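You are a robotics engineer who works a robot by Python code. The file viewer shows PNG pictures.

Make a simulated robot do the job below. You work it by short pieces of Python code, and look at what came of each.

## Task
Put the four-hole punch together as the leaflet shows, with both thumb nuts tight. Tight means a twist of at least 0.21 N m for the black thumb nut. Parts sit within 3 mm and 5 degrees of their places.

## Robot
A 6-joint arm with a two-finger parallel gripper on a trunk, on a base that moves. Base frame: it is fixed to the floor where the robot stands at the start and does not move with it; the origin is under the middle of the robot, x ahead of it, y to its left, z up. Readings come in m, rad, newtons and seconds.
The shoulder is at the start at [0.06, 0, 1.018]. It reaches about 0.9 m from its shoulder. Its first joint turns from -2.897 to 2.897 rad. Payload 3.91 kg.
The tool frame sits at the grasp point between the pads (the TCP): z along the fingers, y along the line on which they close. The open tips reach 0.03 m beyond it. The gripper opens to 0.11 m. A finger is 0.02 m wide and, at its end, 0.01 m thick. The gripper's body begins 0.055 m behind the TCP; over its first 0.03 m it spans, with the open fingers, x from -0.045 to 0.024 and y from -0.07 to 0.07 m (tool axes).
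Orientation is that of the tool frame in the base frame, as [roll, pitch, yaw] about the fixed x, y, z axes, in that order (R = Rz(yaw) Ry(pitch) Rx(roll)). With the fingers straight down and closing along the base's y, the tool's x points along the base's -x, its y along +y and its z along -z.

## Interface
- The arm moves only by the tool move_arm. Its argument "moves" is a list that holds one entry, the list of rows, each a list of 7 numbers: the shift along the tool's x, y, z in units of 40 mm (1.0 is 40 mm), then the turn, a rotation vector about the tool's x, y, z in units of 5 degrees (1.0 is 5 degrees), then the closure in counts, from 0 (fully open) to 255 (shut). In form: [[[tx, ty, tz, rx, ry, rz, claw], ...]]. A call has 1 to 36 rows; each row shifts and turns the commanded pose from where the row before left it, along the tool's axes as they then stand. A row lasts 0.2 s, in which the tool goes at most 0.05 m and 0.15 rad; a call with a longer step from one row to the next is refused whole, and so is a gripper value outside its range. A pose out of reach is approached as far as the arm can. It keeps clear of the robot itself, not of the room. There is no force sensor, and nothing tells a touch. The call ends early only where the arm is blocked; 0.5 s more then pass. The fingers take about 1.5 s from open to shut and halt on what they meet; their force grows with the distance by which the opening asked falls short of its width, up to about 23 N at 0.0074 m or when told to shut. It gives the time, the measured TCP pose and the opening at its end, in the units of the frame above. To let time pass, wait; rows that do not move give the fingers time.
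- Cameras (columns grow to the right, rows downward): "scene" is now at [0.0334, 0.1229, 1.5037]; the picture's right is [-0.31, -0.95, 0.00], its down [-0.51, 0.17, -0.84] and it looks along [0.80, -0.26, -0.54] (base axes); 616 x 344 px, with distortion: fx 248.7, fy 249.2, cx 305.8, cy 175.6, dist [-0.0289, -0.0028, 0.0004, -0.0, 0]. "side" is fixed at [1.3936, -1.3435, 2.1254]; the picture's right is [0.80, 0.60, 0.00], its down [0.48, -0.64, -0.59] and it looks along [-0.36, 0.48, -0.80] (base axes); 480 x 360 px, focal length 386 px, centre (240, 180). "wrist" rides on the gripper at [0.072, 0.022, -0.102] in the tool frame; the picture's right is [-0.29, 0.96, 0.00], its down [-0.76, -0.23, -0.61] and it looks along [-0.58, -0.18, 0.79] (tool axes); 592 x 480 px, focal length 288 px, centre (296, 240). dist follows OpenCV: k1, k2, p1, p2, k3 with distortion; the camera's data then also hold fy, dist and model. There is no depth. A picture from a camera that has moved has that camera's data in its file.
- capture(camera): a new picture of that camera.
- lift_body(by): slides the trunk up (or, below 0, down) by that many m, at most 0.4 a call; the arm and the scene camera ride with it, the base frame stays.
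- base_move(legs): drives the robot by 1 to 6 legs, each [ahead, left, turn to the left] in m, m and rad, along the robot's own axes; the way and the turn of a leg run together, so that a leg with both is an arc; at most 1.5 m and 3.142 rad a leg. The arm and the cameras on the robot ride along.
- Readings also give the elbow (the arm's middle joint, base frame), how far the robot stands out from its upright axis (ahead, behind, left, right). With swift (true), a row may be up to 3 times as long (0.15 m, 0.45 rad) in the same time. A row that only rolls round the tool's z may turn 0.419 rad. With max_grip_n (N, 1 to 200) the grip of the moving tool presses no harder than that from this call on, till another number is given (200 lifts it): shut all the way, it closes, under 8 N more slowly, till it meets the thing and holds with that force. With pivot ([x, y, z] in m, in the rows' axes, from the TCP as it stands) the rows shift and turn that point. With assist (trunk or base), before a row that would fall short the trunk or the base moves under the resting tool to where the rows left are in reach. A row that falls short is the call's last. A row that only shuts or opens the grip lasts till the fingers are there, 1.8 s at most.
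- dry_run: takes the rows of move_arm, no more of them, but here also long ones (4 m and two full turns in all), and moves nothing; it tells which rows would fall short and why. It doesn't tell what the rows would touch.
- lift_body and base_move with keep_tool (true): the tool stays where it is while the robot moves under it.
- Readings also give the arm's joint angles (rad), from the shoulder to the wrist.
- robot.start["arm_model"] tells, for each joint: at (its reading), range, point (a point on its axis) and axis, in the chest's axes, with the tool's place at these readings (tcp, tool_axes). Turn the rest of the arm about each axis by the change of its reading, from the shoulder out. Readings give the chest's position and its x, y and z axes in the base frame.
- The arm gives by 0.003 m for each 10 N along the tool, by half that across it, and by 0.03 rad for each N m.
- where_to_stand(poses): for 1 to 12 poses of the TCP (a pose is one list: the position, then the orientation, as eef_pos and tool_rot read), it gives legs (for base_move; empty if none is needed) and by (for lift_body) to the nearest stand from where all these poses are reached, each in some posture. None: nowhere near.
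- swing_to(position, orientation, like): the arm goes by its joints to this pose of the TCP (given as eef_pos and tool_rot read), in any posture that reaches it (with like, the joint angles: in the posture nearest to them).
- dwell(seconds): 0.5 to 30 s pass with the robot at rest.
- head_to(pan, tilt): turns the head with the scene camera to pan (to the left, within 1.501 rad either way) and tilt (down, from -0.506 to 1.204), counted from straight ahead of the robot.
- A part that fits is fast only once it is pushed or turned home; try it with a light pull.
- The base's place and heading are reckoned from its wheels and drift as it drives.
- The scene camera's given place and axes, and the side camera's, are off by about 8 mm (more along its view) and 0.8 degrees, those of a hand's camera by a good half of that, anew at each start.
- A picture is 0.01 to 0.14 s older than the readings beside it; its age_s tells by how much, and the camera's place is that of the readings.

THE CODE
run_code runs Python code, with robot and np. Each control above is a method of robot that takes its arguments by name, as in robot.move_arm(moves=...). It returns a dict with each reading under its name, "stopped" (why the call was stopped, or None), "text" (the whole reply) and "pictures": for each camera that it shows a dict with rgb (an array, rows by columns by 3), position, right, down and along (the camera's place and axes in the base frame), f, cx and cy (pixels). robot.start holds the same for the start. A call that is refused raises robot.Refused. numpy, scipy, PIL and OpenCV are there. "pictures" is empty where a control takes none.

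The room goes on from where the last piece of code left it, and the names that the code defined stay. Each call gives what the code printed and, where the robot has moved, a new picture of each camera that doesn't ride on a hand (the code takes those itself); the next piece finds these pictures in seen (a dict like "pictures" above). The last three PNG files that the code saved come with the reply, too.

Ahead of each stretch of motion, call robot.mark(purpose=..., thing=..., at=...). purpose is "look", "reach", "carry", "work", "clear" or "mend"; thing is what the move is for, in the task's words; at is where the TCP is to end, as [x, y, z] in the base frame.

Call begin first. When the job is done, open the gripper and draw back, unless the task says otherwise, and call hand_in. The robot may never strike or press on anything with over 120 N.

Request:
begin()

```text
The code runs in /workdir/runs/start0.
time_s: 0.0
eef_pos: [0.2674, -0.2134, 1.0328]
tool_rot: [3.14, 0.0, 3.141]
opening: 0.11
joint angles: [0.799, 0.065, 0.0, 1.862, 0.0, 1.215, -0.799]
elbow: [0.0568, 0.0029, 1.3809]
trunk travel left (down, up): [-0.458, 0.132]
robot x, y, heading: [-0.0013, 0.0025, -0.003]
stands out: [0.322, 0.296, 0.296, 0.296]
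chest position: [-0.0005, 0.0005, 1.0185]
chest axes: [[1.0, 0.0, 0.0], [0.0, 1.0, -0.0001], [0.0, 0.0001, 1.0]]
head pan, tilt: [-0.311, 0.571]
at 0 s; pictures: scene, side
```

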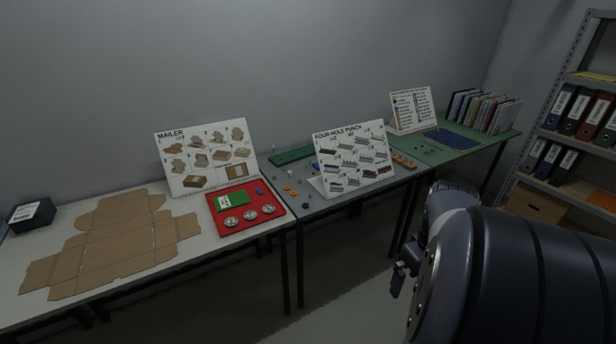

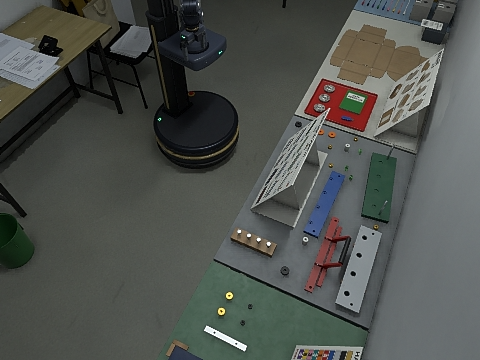

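```python
import numpy as np, cv2
from PIL import Image
print({k:v for k,v in robot.start.items() if k not in('pictures',)})
P=robot.start['pictures']
for k,v in P.items():
    print(k,{a:b for a,b in v.items() if a!='rgb'})
def up(rgb,box,s,name,gain=1.0):
    x0,y0,x1,y1=box
    im=cv2.resize(np.ascontiguousarray(rgb[y0:y1,x0:x1]),None,fx=s,fy=s,interpolation=cv2.INTER_CUBIC)
    im=np.clip(im.astype(float)*gain,0,255).astype(np.uint8)
    Image.fromarray(im).save(name)
up(P['scene']['rgb'],(250,100,450,230),6,'a.png',1.5)
up(P['side']['rgb'],(200,100,430,340),5,'b.png',1.3)
```

```text
{'stopped': None, 'text': 'time_s: 0.0\neef_pos: [0.2674, -0.2134, 1.0328]\ntool_rot: [3.14, 0.0, 3.141]\nopening: 0.11\njoint angles: [0.799, 0.065, 0.0, 1.862, 0.0, 1.215, -0.799]\nelbow: [0.0568, 0.0029, 1.3809]\ntrunk travel left (down, up): [-0.458, 0.132]\nrobot x, y, heading: [-0.0013, 0.0025, -0.003]\nstands out: [0.322, 0.296, 0.296, 0.296]\nchest position: [-0.0005, 0.0005, 1.0185]\nchest axes: [[1.0, 0.0, 0.0], [0.0, 1.0, -0.0001], [0.0, 0.0001, 1.0]]\nhead pan, tilt: [-0.311, 0.571]', 'time_s': 0.0, 'eef_pos': [0.2674, -0.2134, 1.0328], 'tool_rot': [3.14, 0.0, 3.141], 'opening': 0.11, 'joint angles': [0.799, 0.065, 0.0, 1.862, 0.0, 1.215, -0.799], 'elbow': [0.0568, 0.0029, 1.3809], 'trunk travel left (down, up)': [-0.458, 0.132], 'robot x, y, heading': [-0.0013, 0.0025, -0.003], 'stands out': [0.322, 0.296, 0.296, 0.296], 'chest position': [-0.0005, 0.0005, 1.0185], 'chest axes': [[1.0, 0.0, 0.0], [0.0, 1.0, -0.0001], [0.0, 0.0001, 1.0]], 'head pan, tilt': [-0.311, 0.571], 'arm_model': {'at': [0.79988, 0.0651, 0.0, 1.86227, 0.0, 1.21423, -0.79988], 'range': [[-2.86234, 2.86234], [-1.46608, 2.05949], [0.0, 0.0], [0.03491, 2.6529], [-2.86234, 2.86234], [-2.00713, 2.00713], [-3.00197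, 3.00197]], 'point': [[0.06, -0.0001, -0.1655], [0.06, -0.0001, 0.0002], [0.0649, -0.0052, 0.1091], [0.0556, 0.0043, 0.3653], [0.1185, -0.0604, 0.2997], [0.2677, -0.214, 0.2199], [0.2677, -0.214, 0.1499]], 'axis': [[0.0, 0.0001, -1.0], [0.7173, 0.6967, 0.0001], [0.0, 0.0, 0.0], [0.7173, 0.6967, 0.0001], [0.6529, -0.6722, -0.3491], [0.7173, 0.6968, 0.0], [0.0, 0.0001, -1.0]], 'slides': [False, False, False, False, False, False, False], 'tcp': [0.2677, -0.214, 0.0149], 'tool_axes': [[-1.0, 0.0, 0.0], [0.0, 1.0, 0.0001], [0.0, 0.0001, -1.0]]}}
scene {'position': array([0.0334, 0.1229, 1.5037]), 'right': array([-3.065e-01, -9.519e-01,  1.000e-04]), 'down': array([-0.5146,  0.1656, -0.8413]), 'along': array([ 0.8008, -0.2579, -0.5406]), 'f': 248.7, 'cx': 305.8, 'cy': 175.6, 'fy': 249.2, 'dist': array([-0.0289, -0.0028,  0.0004, -0.    ,  0.    ]), 'model': 'radial', 'age_s': 0.031}
wrist {'position': array([ 0.1949, -0.1922,  1.1344]), 'right': array([0.2907, 0.9568, 0.0018]), 'down': array([ 0.759 , -0.2318,  0.6084]), 'along': array([ 0.5825, -0.1755, -0.7936]), 'f': 288.5, 'cx': 296.0, 'cy': 240.0, 'age_s': 0.033}
side {'position': array([ 1.3936, -1.3435,  2.1254]), 'right': array([0.8002, 0.5997, 0.    ]), 'down': array([ 0.4823, -0.6435, -0.5944]), 'along': array([-0.3565,  0.4757, -0.8041]), 'f': 385.5, 'cx': 240.0, 'cy': 180.0, 'age_s': 0.123}
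at 0 s; pictures: a.png, b.png
```

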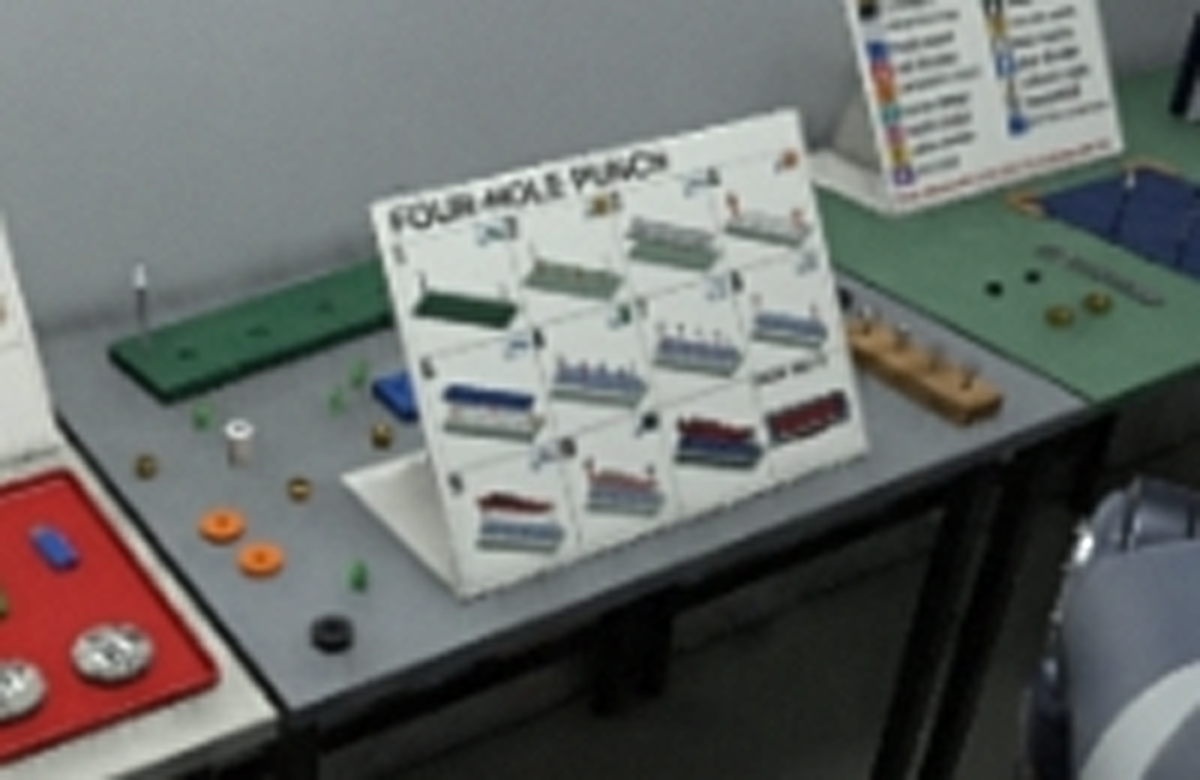

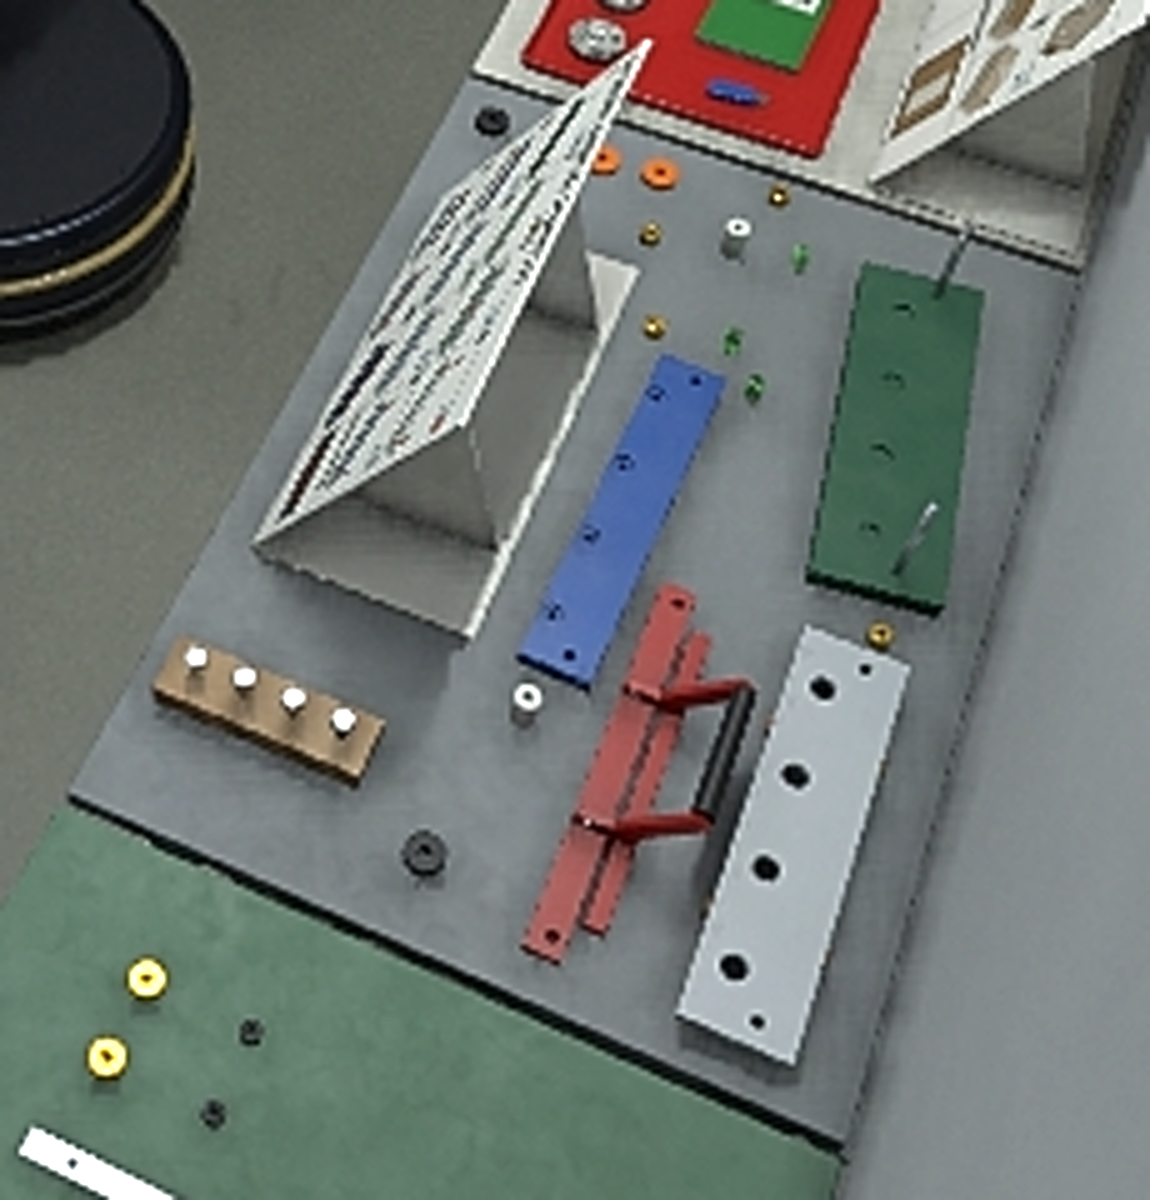

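```python
from scipy.spatial.transform import Rotation as Rot
def ray(c,u,v):
    fx=c['f'];fy=c.get('fy',fx)
    if 'dist' in c:
        K=np.array([[fx,0,c['cx']],[0,fy,c['cy']],[0,0,1.]])
        x,y=cv2.undistortPoints(np.array([[[u,v]]],float),K,np.array(c['dist'],float))[0,0]
    else: x=(u-c['cx'])/fx;y=(v-c['cy'])/fy
    d=x*np.array(c['right'])+y*np.array(c['down'])+np.array(c['along'])
    return np.array(c['position'],float),d/np.linalg.norm(d)
def onz(c,u,v,z):
    o,d=ray(c,u,v);return o+d*(z-o[2])/d[2]
def tri(obs):
    A=np.zeros((3,3));b=np.zeros(3)
    rs=[ray(*o) for o in obs]
    for o,d in rs:
        M=np.eye(3)-np.outer(d,d);A+=M;b+=M@o
    p=np.linalg.solve(A,b)
    return p,[np.linalg.norm(np.cross(p-o,d)) for o,d in rs]
def proj(c,p):
    q=np.array(p)-c['position'];z=q@c['along'];x=q@c['right']/z;y=q@c['down']/z
    if 'dist' in c:
        k=c['dist'];r2=x*x+y*y;s=1+k[0]*r2+k[1]*r2*r2
        x,y=x*s+2*k[2]*x*y+k[3]*(r2+2*x*x),y*s+k[2]*(r2+2*y*y)+2*k[3]*x*y
    return np.array([c['cx']+c['f']*x,c['cy']+c.get('fy',c['f'])*y])
np.set_printoptions(precision=4,suppress=True,linewidth=150)
sc=lambda x,y:(P['scene'],250+(x+.5)/6-.5,100+(y+.5)/6-.5)
sd=lambda x,y:(P['side'],200+(x+.5)/5-.5,100+(y+.5)/5-.5)
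for n,a,b in [('nut',(331,633),(492,120)),('or',(221,523),(660,172)),('white',(238,428),(738,229)),('brass',(146,465),(778,196)),('tablecorner',(285,712),(472,82)),('tc2',(1093,405),(70,795)),('leafTL',(372,205),(650,38)),('leafTR',(797,110),(465,422)),('leafBR',(868,455),(255,545)),('stud',(140,266),(968,230)),('green',(108,350),(985,292))]:
    print(n,*tri([sc(*a),sd(*b)]))
Image.fromarray(P['wrist']['rgb']).save('a.png')
```

```text
nut [ 0.8326 -0.1317  0.8114] [np.float64(0.002214595013587226), np.float64(0.0022145950135873086)]
or [ 0.9927 -0.091   0.8085] [np.float64(0.003627468742224175), np.float64(0.003627468742224123)]
white [ 1.09   -0.1322  0.8325] [np.float64(0.0045884241927059465), np.float64(0.0045884241927058745)]
brass [ 1.0946 -0.0512  0.8083] [np.float64(0.0042280955885857325), np.float64(0.004228095588585938)]
tablecorner [ 0.7817 -0.0821  0.7932] [np.float64(0.002393530772468196), np.float64(0.0023935307724679373)]
tc2 [ 0.9451 -0.9088  0.7995] [np.float64(0.0001315263350399617), np.float64(0.00013152633504012005)]
leafTL [ 0.9938 -0.2145  1.0669] [np.float64(0.0016285178816449549), np.float64(0.0016285178816449807)]
leafTR [ 1.0773 -0.6244  1.0676] [np.float64(2.2188067032267156e-05), np.float64(2.218806703223537e-05)]
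leafBR [ 0.9287 -0.6512  0.8048] [np.float64(0.00032309801231712347), np.float64(0.0003230980123169641)]
stud [ 1.2637 -0.0887  0.9109] [np.float64(0.005616208536565404), np.float64(0.005616208536565147)]
green [ 1.2944 -0.0547  0.8159] [np.float64(0.0026463060956223856), np.float64(0.002646306095622053)]
at 0 s; pictures: a.png
```

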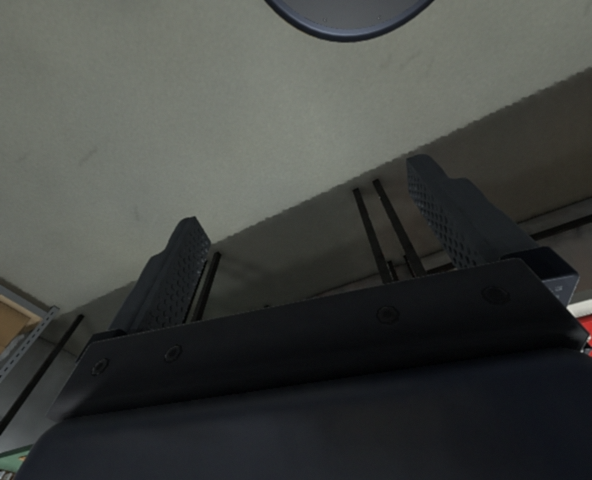

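```python
def projN(c,pts):
    q=pts-np.array(c['position']);z=q@np.array(c['along']);x=q@np.array(c['right'])/z;y=q@np.array(c['down'])/z
    if 'dist' in c:
        k=c['dist'];r2=x*x+y*y;s=1+k[0]*r2+k[1]*r2*r2
        x,y=x*s+2*k[2]*x*y+k[3]*(r2+2*x*x),y*s+k[2]*(r2+2*y*y)+2*k[3]*x*y
    u=c['cx']+c['f']*x;v=c['cy']+c.get('fy',c['f'])*y
    u=np.where(z>0,u,-1e4)
    return u,v
def top(c,z,xr,yr,res,name=None,gain=1.2,grid=0.1):
    # up = +x, left = +y
    xs=np.arange(xr[1],xr[0],-res);ys=np.arange(yr[1],yr[0],-res)
    X,Y=np.meshgrid(xs,ys,indexing='ij')
    u,v=projN(c,np.stack([X,Y,np.full_like(X,z)],-1))
    im=cv2.remap(c['rgb'],u.astype(np.float32),v.astype(np.float32),cv2.INTER_CUBIC)
    im=np.clip(im*float(gain),0,255).astype(np.uint8)
    if grid:
        for x in np.arange(np.ceil(xr[0]/grid)*grid,xr[1],grid):
            r=int(round((xr[1]-x)/res));im[min(r,len(xs)-1),::4]=(255,255,0);cv2.putText(im,'%.3f'%x,(2,r-2),0,0.4,(255,255,0),1)
        for y in np.arange(np.ceil(yr[0]/grid)*grid,yr[1],grid):
            r=int(round((yr[1]-y)/res));im[::4,min(r,len(ys)-1)]=(255,255,0);cv2.putText(im,'%.3f'%y,(r+2,12),0,0.4,(255,255,0),1)
    if name:Image.fromarray(im).save(name)
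    return im
top(P['side'],0.81,(0.6,1.65),(-1.05,0.2),0.001,'a.png')
up(P['side']['rgb'],(120,0,300,190),5,'b.png',1.8)
up(P['scene']['rgb'],(200,140,616,344),3,'c.png',3)
```

```text
at 0 s; pictures: a.png, b.png, c.png
```

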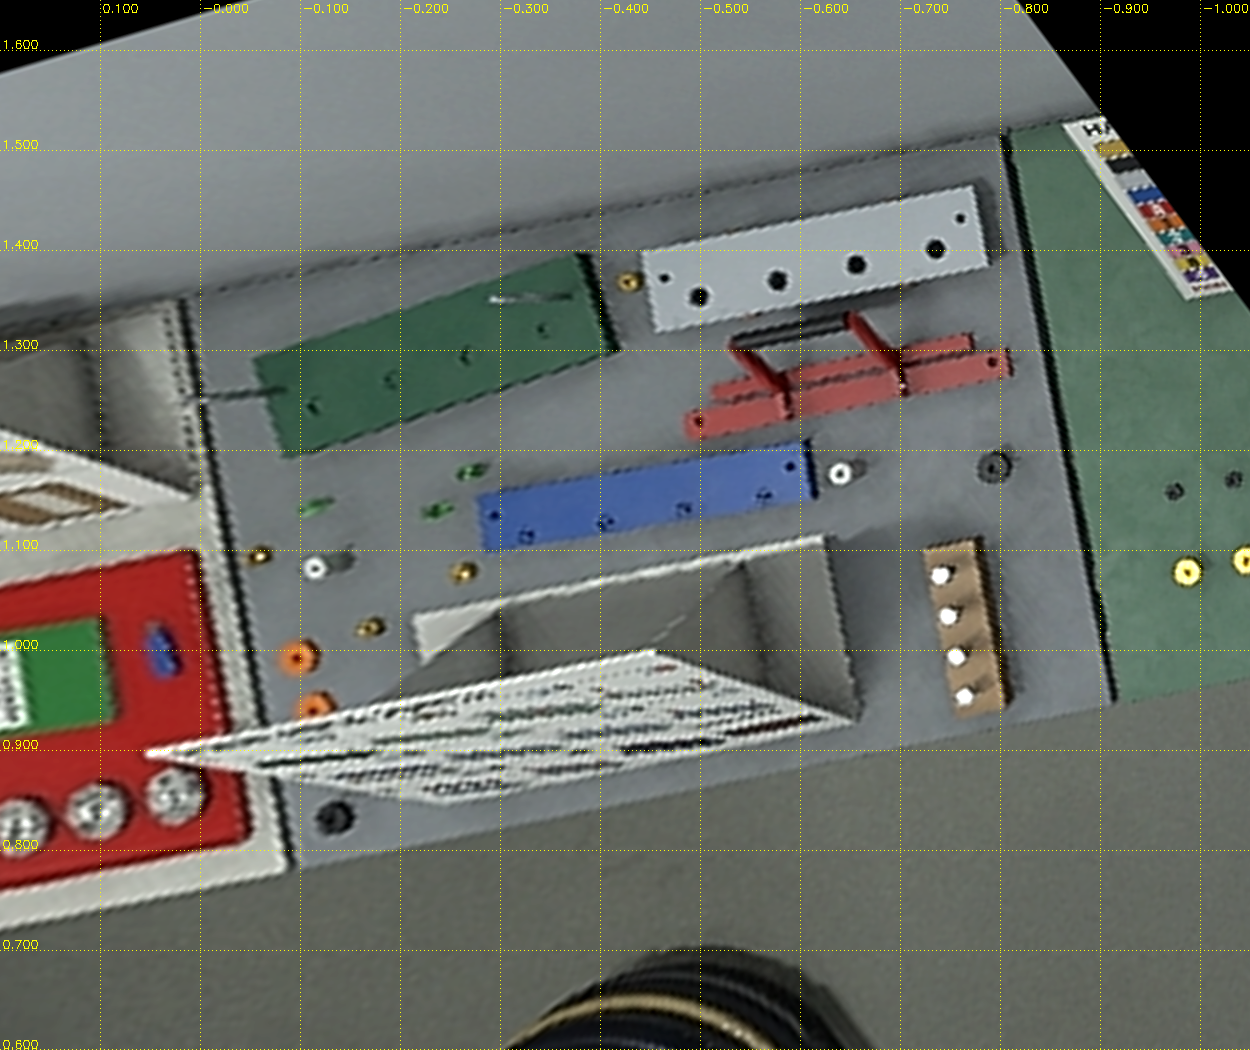

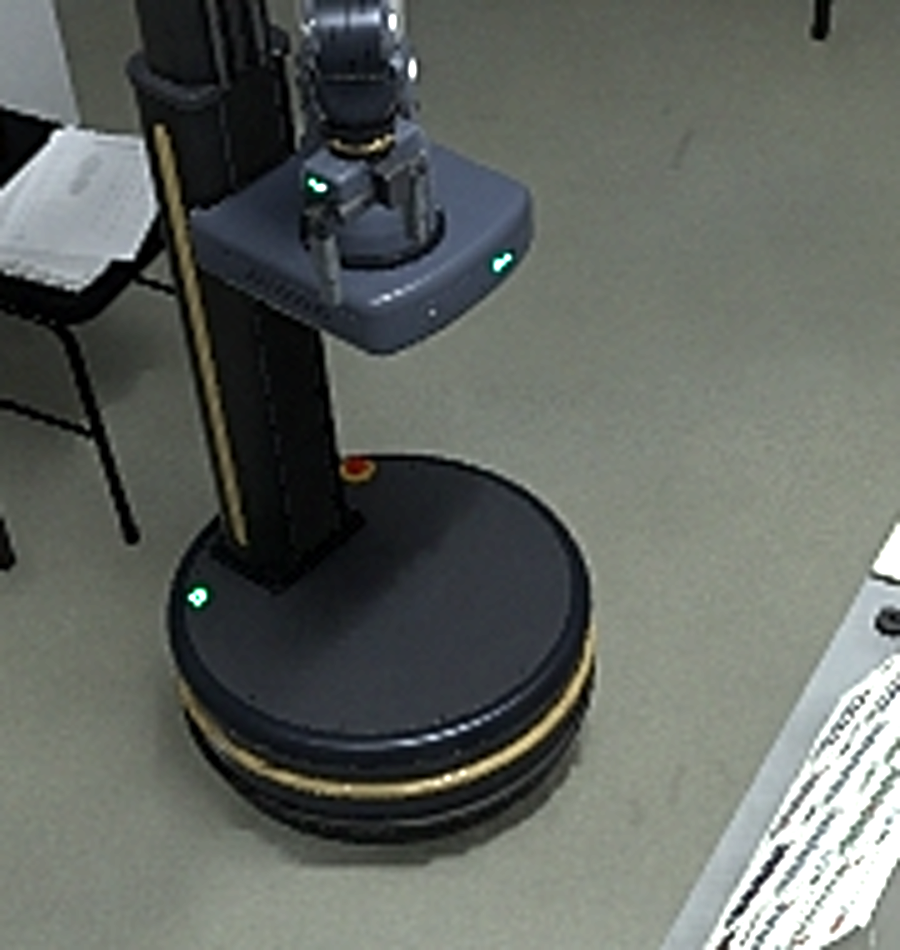

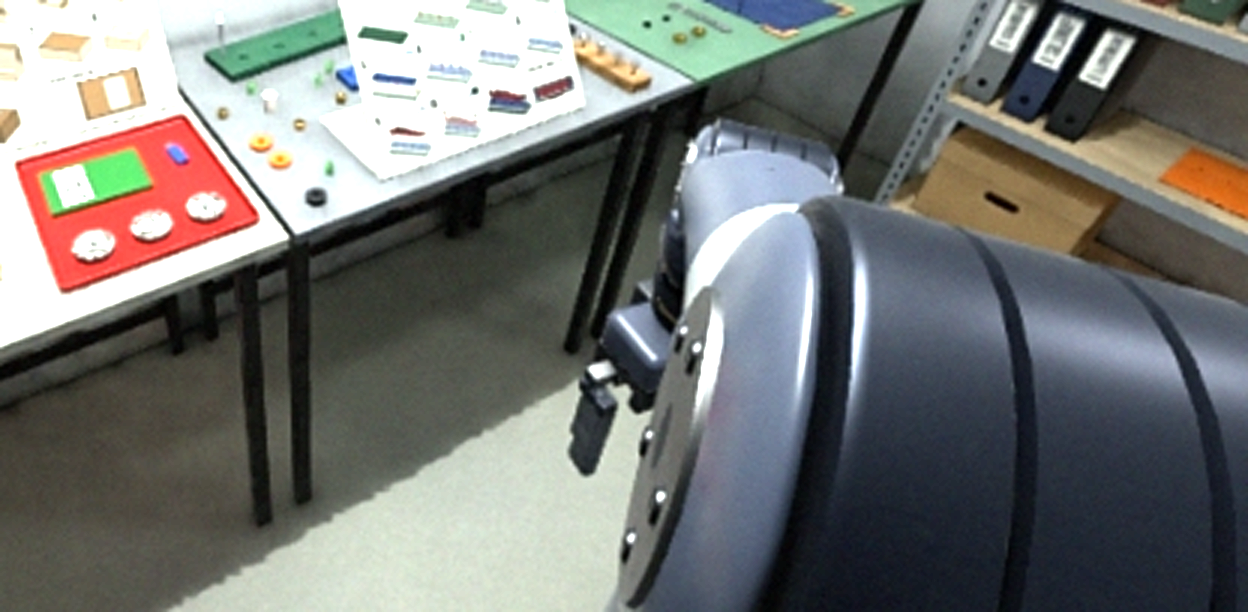

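```python
sb=lambda x,y:(P['side'],120+(x+.5)/5-.5,0+(y+.5)/5-.5)
for z in (0.7,0.75,0.8,0.85):
    print(z,[onz(*sb(*p),z) for p in [(378,312),(540,185),(190,225),(385,352),(375,265)]])
TH=0.195;O=np.array([0.782,-0.082,0]);U=np.array([np.cos(TH),np.sin(TH),0]);V=np.array([-np.sin(TH),np.cos(TH),0])
def toT(p):p=np.array(p,float);return np.array([(p-O)@U,(p-O)@V,p[2]])
def frT(t):return O+t[0]*U+t[1]*V+np.array([0,0,t[2]])
s3=lambda x,y:(P['scene'],200+(x+.5)/3-.5,140+(y+.5)/3-.5)
for p in [(302,503),(262,523),(570,352),(452,235)]:print(toT(onz(*s3(*p),0)))
for n,p in dict(s1=(1.258,-.085,.82),s2=(1.352,-.37,.82),grey=(1.39,-.615,.81),red=(1.26,-.645,.81),blue=(1.155,-.445,.81),nut1=(.833,-.132,.81),nut2=(1.183,-.795,.81),pins=(.953,-.765,.8),lt=(0.9938,-0.2145,1.067),lt2=(1.0773,-0.6244,1.067),lb=(0.9287,-0.6512,0.8),wall=(1.515,-.8,.8)).items():print(n,toT(p))
```

```text
0.7 [array([0.0256, 0.038 , 0.7   ]), array([0.0204, 0.3577, 0.7   ]), array([-0.2751,  0.0297,  0.7   ]), array([ 0.0812, -0.014 ,  0.7   ]), array([-0.0376,  0.1055,  0.7   ])]
0.75 [array([ 0.0735, -0.0105,  0.75  ]), array([0.0686, 0.298 , 0.75  ]), array([-0.2166, -0.0185,  0.75  ]), array([ 0.1272, -0.0606,  0.75  ]), array([0.0126, 0.0547, 0.75  ])]
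0.8 [array([ 0.1215, -0.059 ,  0.8   ]), array([0.1167, 0.2383, 0.8   ]), array([-0.158 , -0.0666,  0.8   ]), array([ 0.1732, -0.1073,  0.8   ]), array([0.0628, 0.0039, 0.8   ])]
0.85 [array([ 0.1695, -0.1074,  0.85  ]), array([0.1649, 0.1786, 0.85  ]), array([-0.0995, -0.1148,  0.85  ]), array([ 0.2193, -0.1539,  0.85  ]), array([ 0.113, -0.047,  0.85 ])]
[ 0.0573 -0.0328  0.    ]
[0.0597 0.057  0.    ]
[ 0.0702 -0.7928  0.    ]
[ 0.5543 -0.798   0.    ]
s1 [ 0.4664 -0.0952  0.82  ]
s2 [ 0.5034 -0.393   0.82  ]
grey [ 0.4932 -0.6407  0.81  ]
red [ 0.3599 -0.645   0.81  ]
blue [ 0.2956 -0.4284  0.81  ]
nut1 [ 0.0403 -0.0589  0.81  ]
nut2 [ 0.2552 -0.7772  0.81  ]
pins [ 0.0354 -0.7032  0.8   ]
lt [ 0.1821 -0.171   1.067 ]
lt2 [ 0.1846 -0.5893  1.067 ]
lb [ 0.0336 -0.5868  0.8   ]
wall [ 0.58   -0.8464  0.8   ]
at 0 s; pictures: none, as the robot has not moved
```

```python
import time, pickle
AM=robot.start['arm_model']
AT=np.array(AM['at']);PT=np.array(AM['point']);AX=np.array(AM['axis']);RG=np.array(AM['range'])
def fk(q):
    R=np.eye(3);t=np.zeros(3);pts=[]
    for i in range(7):
        pts.append(R@PT[i]+t)
        if i==2:continue
        a=AX[i]/np.linalg.norm(AX[i]);Ri=Rot.from_rotvec(a*(q[i]-AT[i])).as_matrix()
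        t=R@(PT[i]-Ri@PT[i])+t;R=R@Ri
    return R@np.array(AM['tcp'])+t,R@np.array(AM['tool_axes']).T,np.array(pts)
from scipy.optimize import least_squares
def ik(p,R,chest,head,q0=None):
    Rc=Rot.from_euler('z',head).as_matrix();pl=Rc.T@(np.array(p)-chest);Rl=Rc.T@R
    idx=[0,1,3,4,5,6]
    if q0 is None:q0=np.array([-np.arctan2(pl[1],pl[0]-.06),.7,0,1.2,0,1.2,0])
    def f(x):
        q=np.zeros(7);q[idx]=x;a,b,_=fk(q)
        return np.r_[a-pl,0.3*Rot.from_matrix(b@Rl.T).as_rotvec()]
    s=least_squares(f,np.clip(np.array(q0)[idx],RG[idx,0]+1e-3,RG[idx,1]-1e-3),bounds=(RG[idx,0],RG[idx,1]))
    q=np.zeros(7);q[idx]=s.x
    return q,np.linalg.norm(s.fun),(Rc@fk(q)[2].T).T+chest
def Rdown(yaw=0,pitch=0):
    # yaw 0: camera on the robot's side, fingers close along the table's length; pitch>0 leans fingers away from camera side
    return Rot.from_euler('z',TH+yaw).as_matrix()@Rot.from_euler('y',-pitch).as_matrix()@np.diag([-1.,1,-1])
for su in(-0.2,-0.16):
  ch=frT([su,-0.40,1.14])
  print('stand',su)
  for n,t in dict(s1=(.466,-.095,.82),s1h=(.466,-.095,.95),brass=(.51,-.42,.815),grey=(.493,-.64,.81),red=(.36,-.645,.82),nut1=(.04,-.06,.82),nut2=(.255,-.777,.82),pin=(.04,-.70,.85),blue=(.296,-.43,.81),br=(.25,-.24,.815)).items():
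    q,e,pts=ik(frT(t),Rdown(),ch,TH);print(n,q.round(2),round(e,4),toT(pts[3]),toT(pts[5]))
```

```text
stand -0.2
s1 [-0.47  1.63  0.    0.23 -0.    1.28  0.47] 0.0 [ 0.186  -0.236   1.1496] [ 0.466 -0.095  1.025]
s1h [-0.47  1.38  0.    0.35 -0.    1.41  0.47] 0.0 [ 0.1741 -0.242   1.2385] [ 0.466 -0.095  1.155]
brass [ 0.03  1.51  0.    0.52 -0.    1.12 -0.03] 0.0 [ 0.221  -0.4112  1.1938] [ 0.51 -0.42  1.02]
grey [ 0.36  1.64  0.    0.23 -0.    1.27 -0.36] 0.0 [ 0.2014 -0.5295  1.1437] [ 0.493 -0.64   1.015]
red [ 0.46  1.26  0.    1.09 -0.    0.8  -0.46] 0.0 [ 0.1626 -0.5484  1.2809] [ 0.36  -0.645  1.025]
nut1 [-1.08  1.04  0.    1.76 -0.    0.35  1.08] 0.0 [-0.0005 -0.1366  1.351 ] [ 0.04  -0.06   1.025]
nut2 [ 0.76  1.24  0.    1.14 -0.    0.77 -0.76] 0.0 [ 0.1017 -0.6308  1.2875] [ 0.255 -0.777  1.025]
pin [ 1.03  0.92  0.    1.9  -0.    0.32 -1.03] 0.0 [ 0.0002 -0.6337  1.3833] [ 0.04  -0.7    1.055]
blue [ 0.07  1.11  0.    1.56 -0.    0.47 -0.07] 0.0 [ 0.172  -0.4216  1.3286] [ 0.296 -0.43   1.015]
br [-0.39  1.08  0.    1.62 -0.    0.43  0.39] 0.0 [ 0.1443 -0.2835  1.3374] [ 0.25 -0.24  1.02]
stand -0.16
s1 [-0.49  1.47  0.    0.58 -0.    1.09  0.49] 0.0 [ 0.216  -0.2298  1.207 ] [ 0.466 -0.095  1.025]
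s1h [-0.49  1.23  0.    0.66 -0.    1.25  0.49] 0.0 [ 0.1935 -0.2419  1.289 ] [ 0.466 -0.095  1.155]
brass [ 0.03  1.38  0.    0.8  -0.    0.96 -0.03] 0.0 [ 0.2519 -0.4116  1.237 ] [ 0.51 -0.42  1.02]
grey [ 0.38  1.48  0.    0.59 -0.    1.07 -0.38] 0.0 [ 0.2334 -0.535   1.2031] [ 0.493 -0.64   1.015]
red [ 0.49  1.2   0.    1.25 -0.    0.7  -0.49] 0.0 [ 0.1892 -0.5541  1.3013] [ 0.36  -0.645  1.025]
nut1 [-1.18  1.03  0.    1.81 -0.    0.3   1.18] 0.0 [ 0.0126 -0.1268  1.3545] [ 0.04  -0.06   1.025]
nut2 [ 0.82  1.19  0.    1.26 -0.    0.69 -0.82] 0.0 [ 0.124  -0.638   1.3031] [ 0.255 -0.777  1.025]
pin [ 1.13  0.91  0.    1.96 -0.    0.27 -1.13] 0.0 [ 0.0139 -0.6443  1.3867] [ 0.04  -0.7    1.055]
blue [ 0.08  1.07  0.    1.7  -0.    0.36 -0.07] 0.0 [ 0.2049 -0.4232  1.3397] [ 0.296 -0.43   1.015]
br [-0.43  1.05  0.    1.75 -0.    0.34  0.43] 0.0 [ 0.1738 -0.2749  1.3467] [ 0.25 -0.24  1.02]
at 0 s; pictures: none, as the robot has not moved
```

```python
S=dict(robot.start)
def pose(r=None):
    r=r or S
    return np.array(r['eef_pos']),Rot.from_euler('xyz',r['tool_rot']).as_matrix()
def leg_to(xy,h):
    x,y,h0=S['robot x, y, heading'];d=Rot.from_euler('z',-h0).as_matrix()[:2,:2]@(np.array(xy[:2])-[x,y]);w=h-h0
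    if abs(w)<1e-6:return [float(d[0]),float(d[1]),0.]
    A=np.array([[np.sin(w),-(1-np.cos(w))],[1-np.cos(w),np.sin(w)]])/w
    v=np.linalg.solve(A,d);return [float(v[0]),float(v[1]),float(w)]
robot.mark(purpose='look',thing='leaflet',at=[0.62,-0.74,1.16])
S=robot.lift_body(by=0.125);print(S['text'])
S=robot.base_move(legs=[leg_to(frT([-0.55,-0.40,0]),TH)]);print(S['text'])
p,R=pose()
print(robot.dry_run(moves=[[[1,0,0,0,2,0,0],[0,0,1,0,0,0,0]]])['text'])
```

```text
time_s: 2.1
eef_pos: [0.267, -0.2141, 1.1571]
tool_rot: [3.14, 0.0, 3.141]
opening: 0.11
joint angles: [0.799, 0.065, 0.0, 1.864, 0.0, 1.213, -0.799]
elbow: [0.0559, 0.0041, 1.5076]
trunk travel left (down, up): [-0.583, 0.007]
robot x, y, heading: [-0.0013, 0.0025, -0.003]
stands out: [0.322, 0.296, 0.296, 0.296]
chest position: [-0.0003, -0.0011, 1.142]
chest axes: [[1.0, 0.0, 0.0], [0.0, 1.0, -0.0001], [0.0, 0.0001, 1.0]]
head pan, tilt: [-0.311, 0.571]
time_s: 5.8
eef_pos: [0.6128, -0.7278, 1.1568]
tool_rot: [-3.14, -0.002, -2.943]
opening: 0.11
joint angles: [0.801, 0.065, 0.0, 1.862, 0.0, 1.215, -0.801]
elbow: [0.3638, -0.5528, 1.5105]
trunk travel left (down, up): [-0.582, 0.008]
robot x, y, heading: [0.3079, -0.5716, 0.199]
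stands out: [0.322, 0.296, 0.296, 0.296]
chest position: [0.3086, -0.5694, 1.1422]
chest axes: [[0.9806, 0.1958, 0.0001], [-0.1958, 0.9806, -0.0003], [-0.0001, 0.0003, 1.0]]
head pan, tilt: [-0.311, 0.571]
every row is in reach
at 6 s; pictures: scene, side
```

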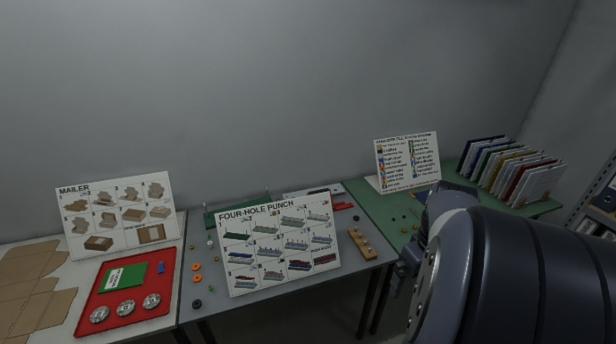

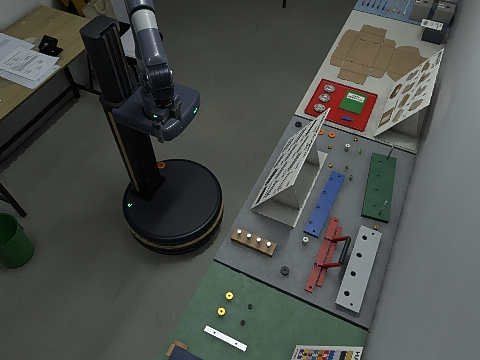

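```python
from scipy.spatial.transform import Slerp
CMD=list(pose());GR=0
LOG=[]
def gcount(w):return float(np.clip(255*(1-w/0.11),0,255))
def interp(a,b,t):
    return a[0]+(b[0]-a[0])*t, Rot.from_rotvec(Rot.from_matrix(b[1]@a[1].T).as_rotvec()*t).as_matrix()@a[1]
def W(p,R=None,g=None,r=0.0,step=0.045,rstep=0.14):return dict(p=np.array(p,float),R=R,g=g,r=r,step=step,rstep=rstep)
def plan(wps,start=None,g0=None):
    st=start or CMD;g=GR if g0 is None else g0
    K=[(np.array(st[0]),np.array(st[1]))];G=[g]
    for w in wps:
        K.append((w['p'],K[-1][1] if w['R'] is None else w['R']));G.append(G[-1] if w['g'] is None else w['g'])
    n=len(wps);L=[max(np.linalg.norm(K[i+1][0]-K[i][0]),1e-9) for i in range(n)]
    runs=[[]]
    for i in range(n):
        t0=min(0.49,wps[i-1]['r']/L[i]) if i>0 else 0
        t1=1-min(0.49,wps[i]['r']/L[i]) if i<n-1 else 1
        for t in np.linspace(t0,t1,60):runs[-1].append((*interp(K[i],K[i+1],t),G[i+1],wps[i]['step'],wps[i]['rstep']))
        if i<n-1 and wps[i]['r']>0:
            a=interp(K[i],K[i+1],t1);b=interp(K[i+1],K[i+2],min(0.49,wps[i]['r']/L[i+1]))
            for t in np.linspace(0,1,30):
                runs[-1].append((*interp(interp(a,K[i+1],t),interp(K[i+1],b,t),t),G[i+1],wps[i]['step']*(1-t)+t*wps[i+1]['step'],wps[i]['rstep']))
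        elif i<n-1:runs.append([])
    out=[]
    for D in runs:
        c=[0]
        for a,b in zip(D[:-1],D[1:]):
            c.append(c[-1]+max(np.linalg.norm(b[0]-a[0])/b[3],Rot.from_matrix(b[1]@a[1].T).magnitude()/b[4],1e-9))
        c=np.array(c)
        if c[-1]>2.5:
            m=int(np.ceil(c[-1]+1-1e-6));w_=np.ones(m);w_[0]=w_[-1]=0.5
        else:
            m=max(1,int(np.ceil(c[-1]-1e-6)));w_=np.ones(m)
        for s in np.cumsum(w_)/w_.sum()*c[-1]:
            j=int(np.clip(np.searchsorted(c,s),1,len(c)-1));t=np.clip((s-c[j-1])/(c[j]-c[j-1]),0,1)
            out.append((*interp(D[j-1],D[j],t),D[j][2]))
    return out
def torows(ps,start=None):
    p,R=start or CMD;rows=[]
    for q,Q,g in ps:
        rows.append([*map(float,R.T@(q-p)/0.04),*map(float,Rot.from_matrix(R.T@Q).as_rotvec()/np.radians(5)),float(g)]);p,R=q,Q
    return rows
def run(ps,quiet=False,**kw):
    global S,CMD,GR
    for i in range(0,len(ps),36):
        part=ps[i:i+36]
        S=robot.move_arm(moves=[torows(part)],**kw)
        CMD=[part[-1][0].copy(),part[-1][1].copy()];GR=part[-1][2]
        p,R=pose();LOG.append((S['time_s'],CMD[0],CMD[1],p,R,S['opening']))
        if S['stopped']:
            print('STOPPED',S['text']);CMD=[p,R];raise RuntimeError('stopped')
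    if not quiet:rep()
def rep():
    p,R=pose()
    print('t',S['time_s'],'T',toT(p),'err mm',((toT(p)-toT(CMD[0]))*1e3).round(1),'rot deg',np.degrees(Rot.from_matrix(R@CMD[1].T).as_rotvec()).round(2),'open',S['opening'],'q',S['joint angles'],'chestz',S['chest position'][2])
def go(*wps,**kw):run(plan(wps),**kw)
def dry(*wps):
    ps=plan(wps);k=int(np.ceil(len(ps)/36));ps2=ps[::-1][::k][::-1]
    print(len(ps),robot.dry_run(moves=[torows(ps2)])['text'])
PICS=[]
def snap(cam='wrist',name=None,s=2,gain=1.3):
    r=robot.capture(camera=cam);c=r['pictures'][cam]
    c['tool']=pose(r) if 'eef_pos' in r else pose();c['cam']=cam;c['id']=len(PICS);c['opening']=r.get('opening',S['opening']);PICS.append(c)
    if name:up(c['rgb'],(0,0,c['rgb'].shape[1],c['rgb'].shape[0]),s,name,gain)
    print('pic',c['id'])
    return c
w=W(frT([-0.03,-0.40,1.06]),Rdown(0,np.radians(42)))
dry(w)
robot.mark(purpose='look',thing='leaflet',at=list(w['p']))
go(w)
c=snap(name='a.png')
```

```text
9 would fall short: row 9 (row 9: the arm can't take that pose from this posture; short by 0.005 m and 0.017 rad; another posture of the arm reaches the last pose; with assist the robot looks for a place from which the rows are in reach)
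t 8.8 T [-0.0324 -0.4021  1.064 ] err mm [-2.4 -2.1  4. ] rot deg [-0.3   0.76 -0.45] open 0.11 q [0.045, 0.431, 0.0, 1.963, 0.759, 0.037, -0.789] chestz 1.1422
pic 0
at 9 s; pictures: scene, side, a.png
```

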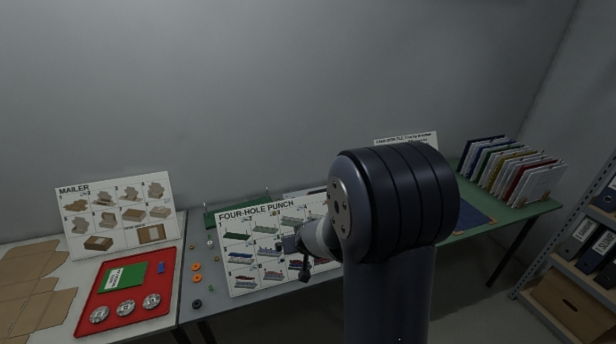

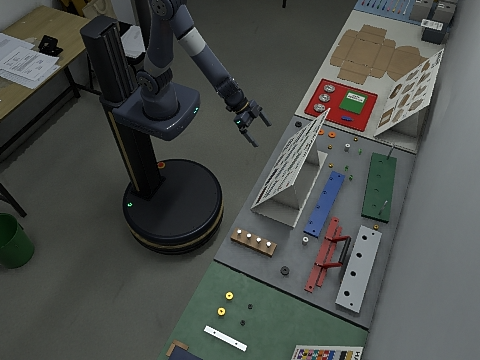

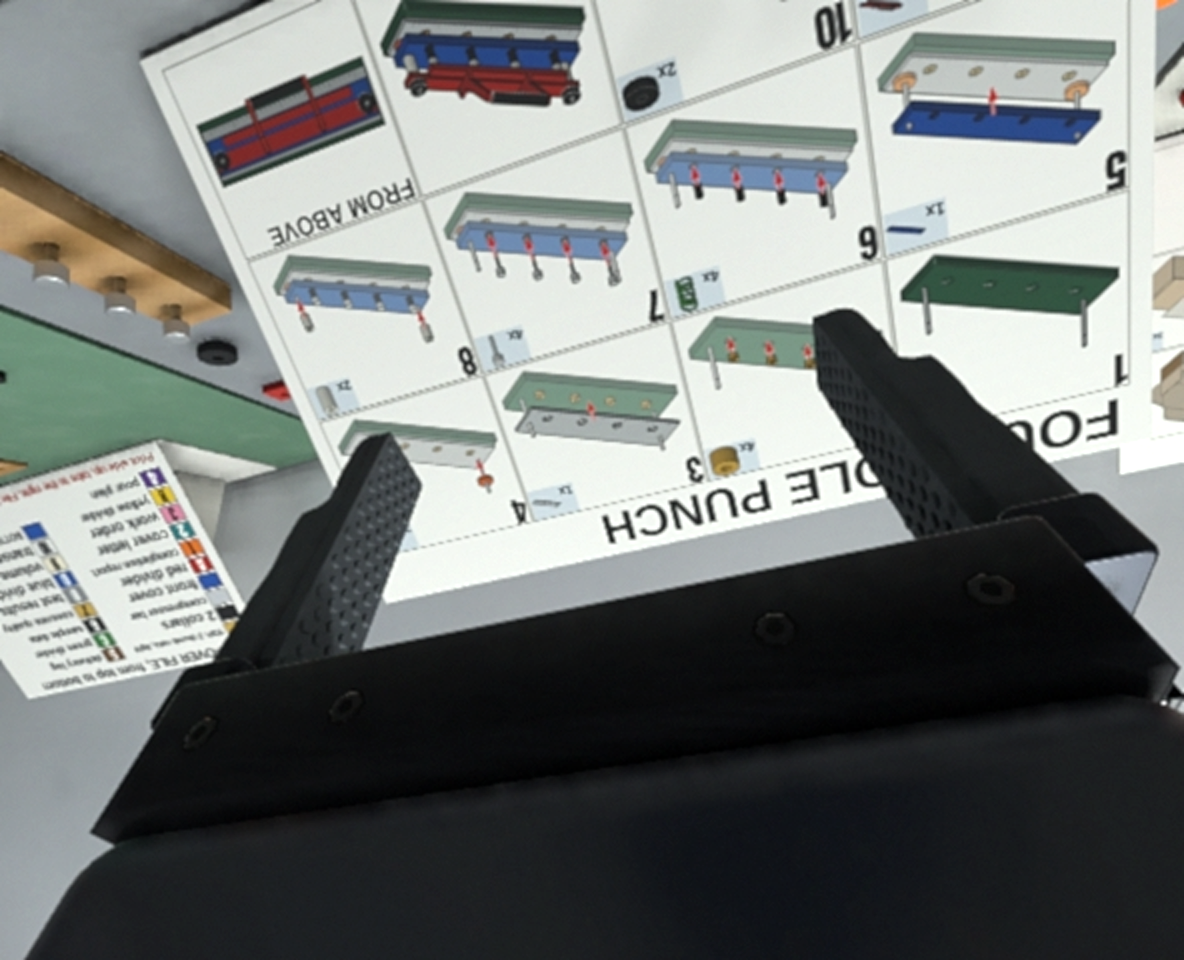

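```python
def snapavg(cam='wrist',n=4):
    c=snap(cam);acc=c['rgb'].astype(float)
    for i in range(n-1):acc+=robot.capture(camera=cam)['pictures'][cam]['rgb']
    c['rgb']=np.clip(acc/n+.5,0,255).astype(np.uint8);return c
c=snapavg(n=6);print(np.abs(c['rgb'].astype(int)-PICS[0]['rgb']).mean(),robot.capture(camera='wrist')['text'])
def leaf(c,box,res,name):
    TL=frT([0.182,-0.171,1.067]);ex=-V;ey=frT([0.034,0,0.8])-frT([0.183,0,1.067]);ey/=np.linalg.norm(ey)
    X,Y=np.meshgrid(np.arange(box[0],box[2],res),np.arange(box[1],box[3],res))
    u,v=projN(c,TL+X[...,None]*ex+Y[...,None]*ey)
    im=cv2.remap(c['rgb'],u.astype(np.float32),v.astype(np.float32),cv2.INTER_LANCZOS4)
    Image.fromarray(np.clip(im*1.2,0,255).astype(np.uint8)).save(name)
leaf(c,(-0.02,-0.02,0.44,0.33),0.0003,'a.png')
leaf(c,(0.2,0.11,0.43,0.31),0.00018,'b.png')
leaf(c,(-0.01,0.02,0.22,0.22),0.00018,'c.png')
```

```text
pic 1
4.386179147897898 taken
at 9 s; pictures: a.png, b.png, c.png
```

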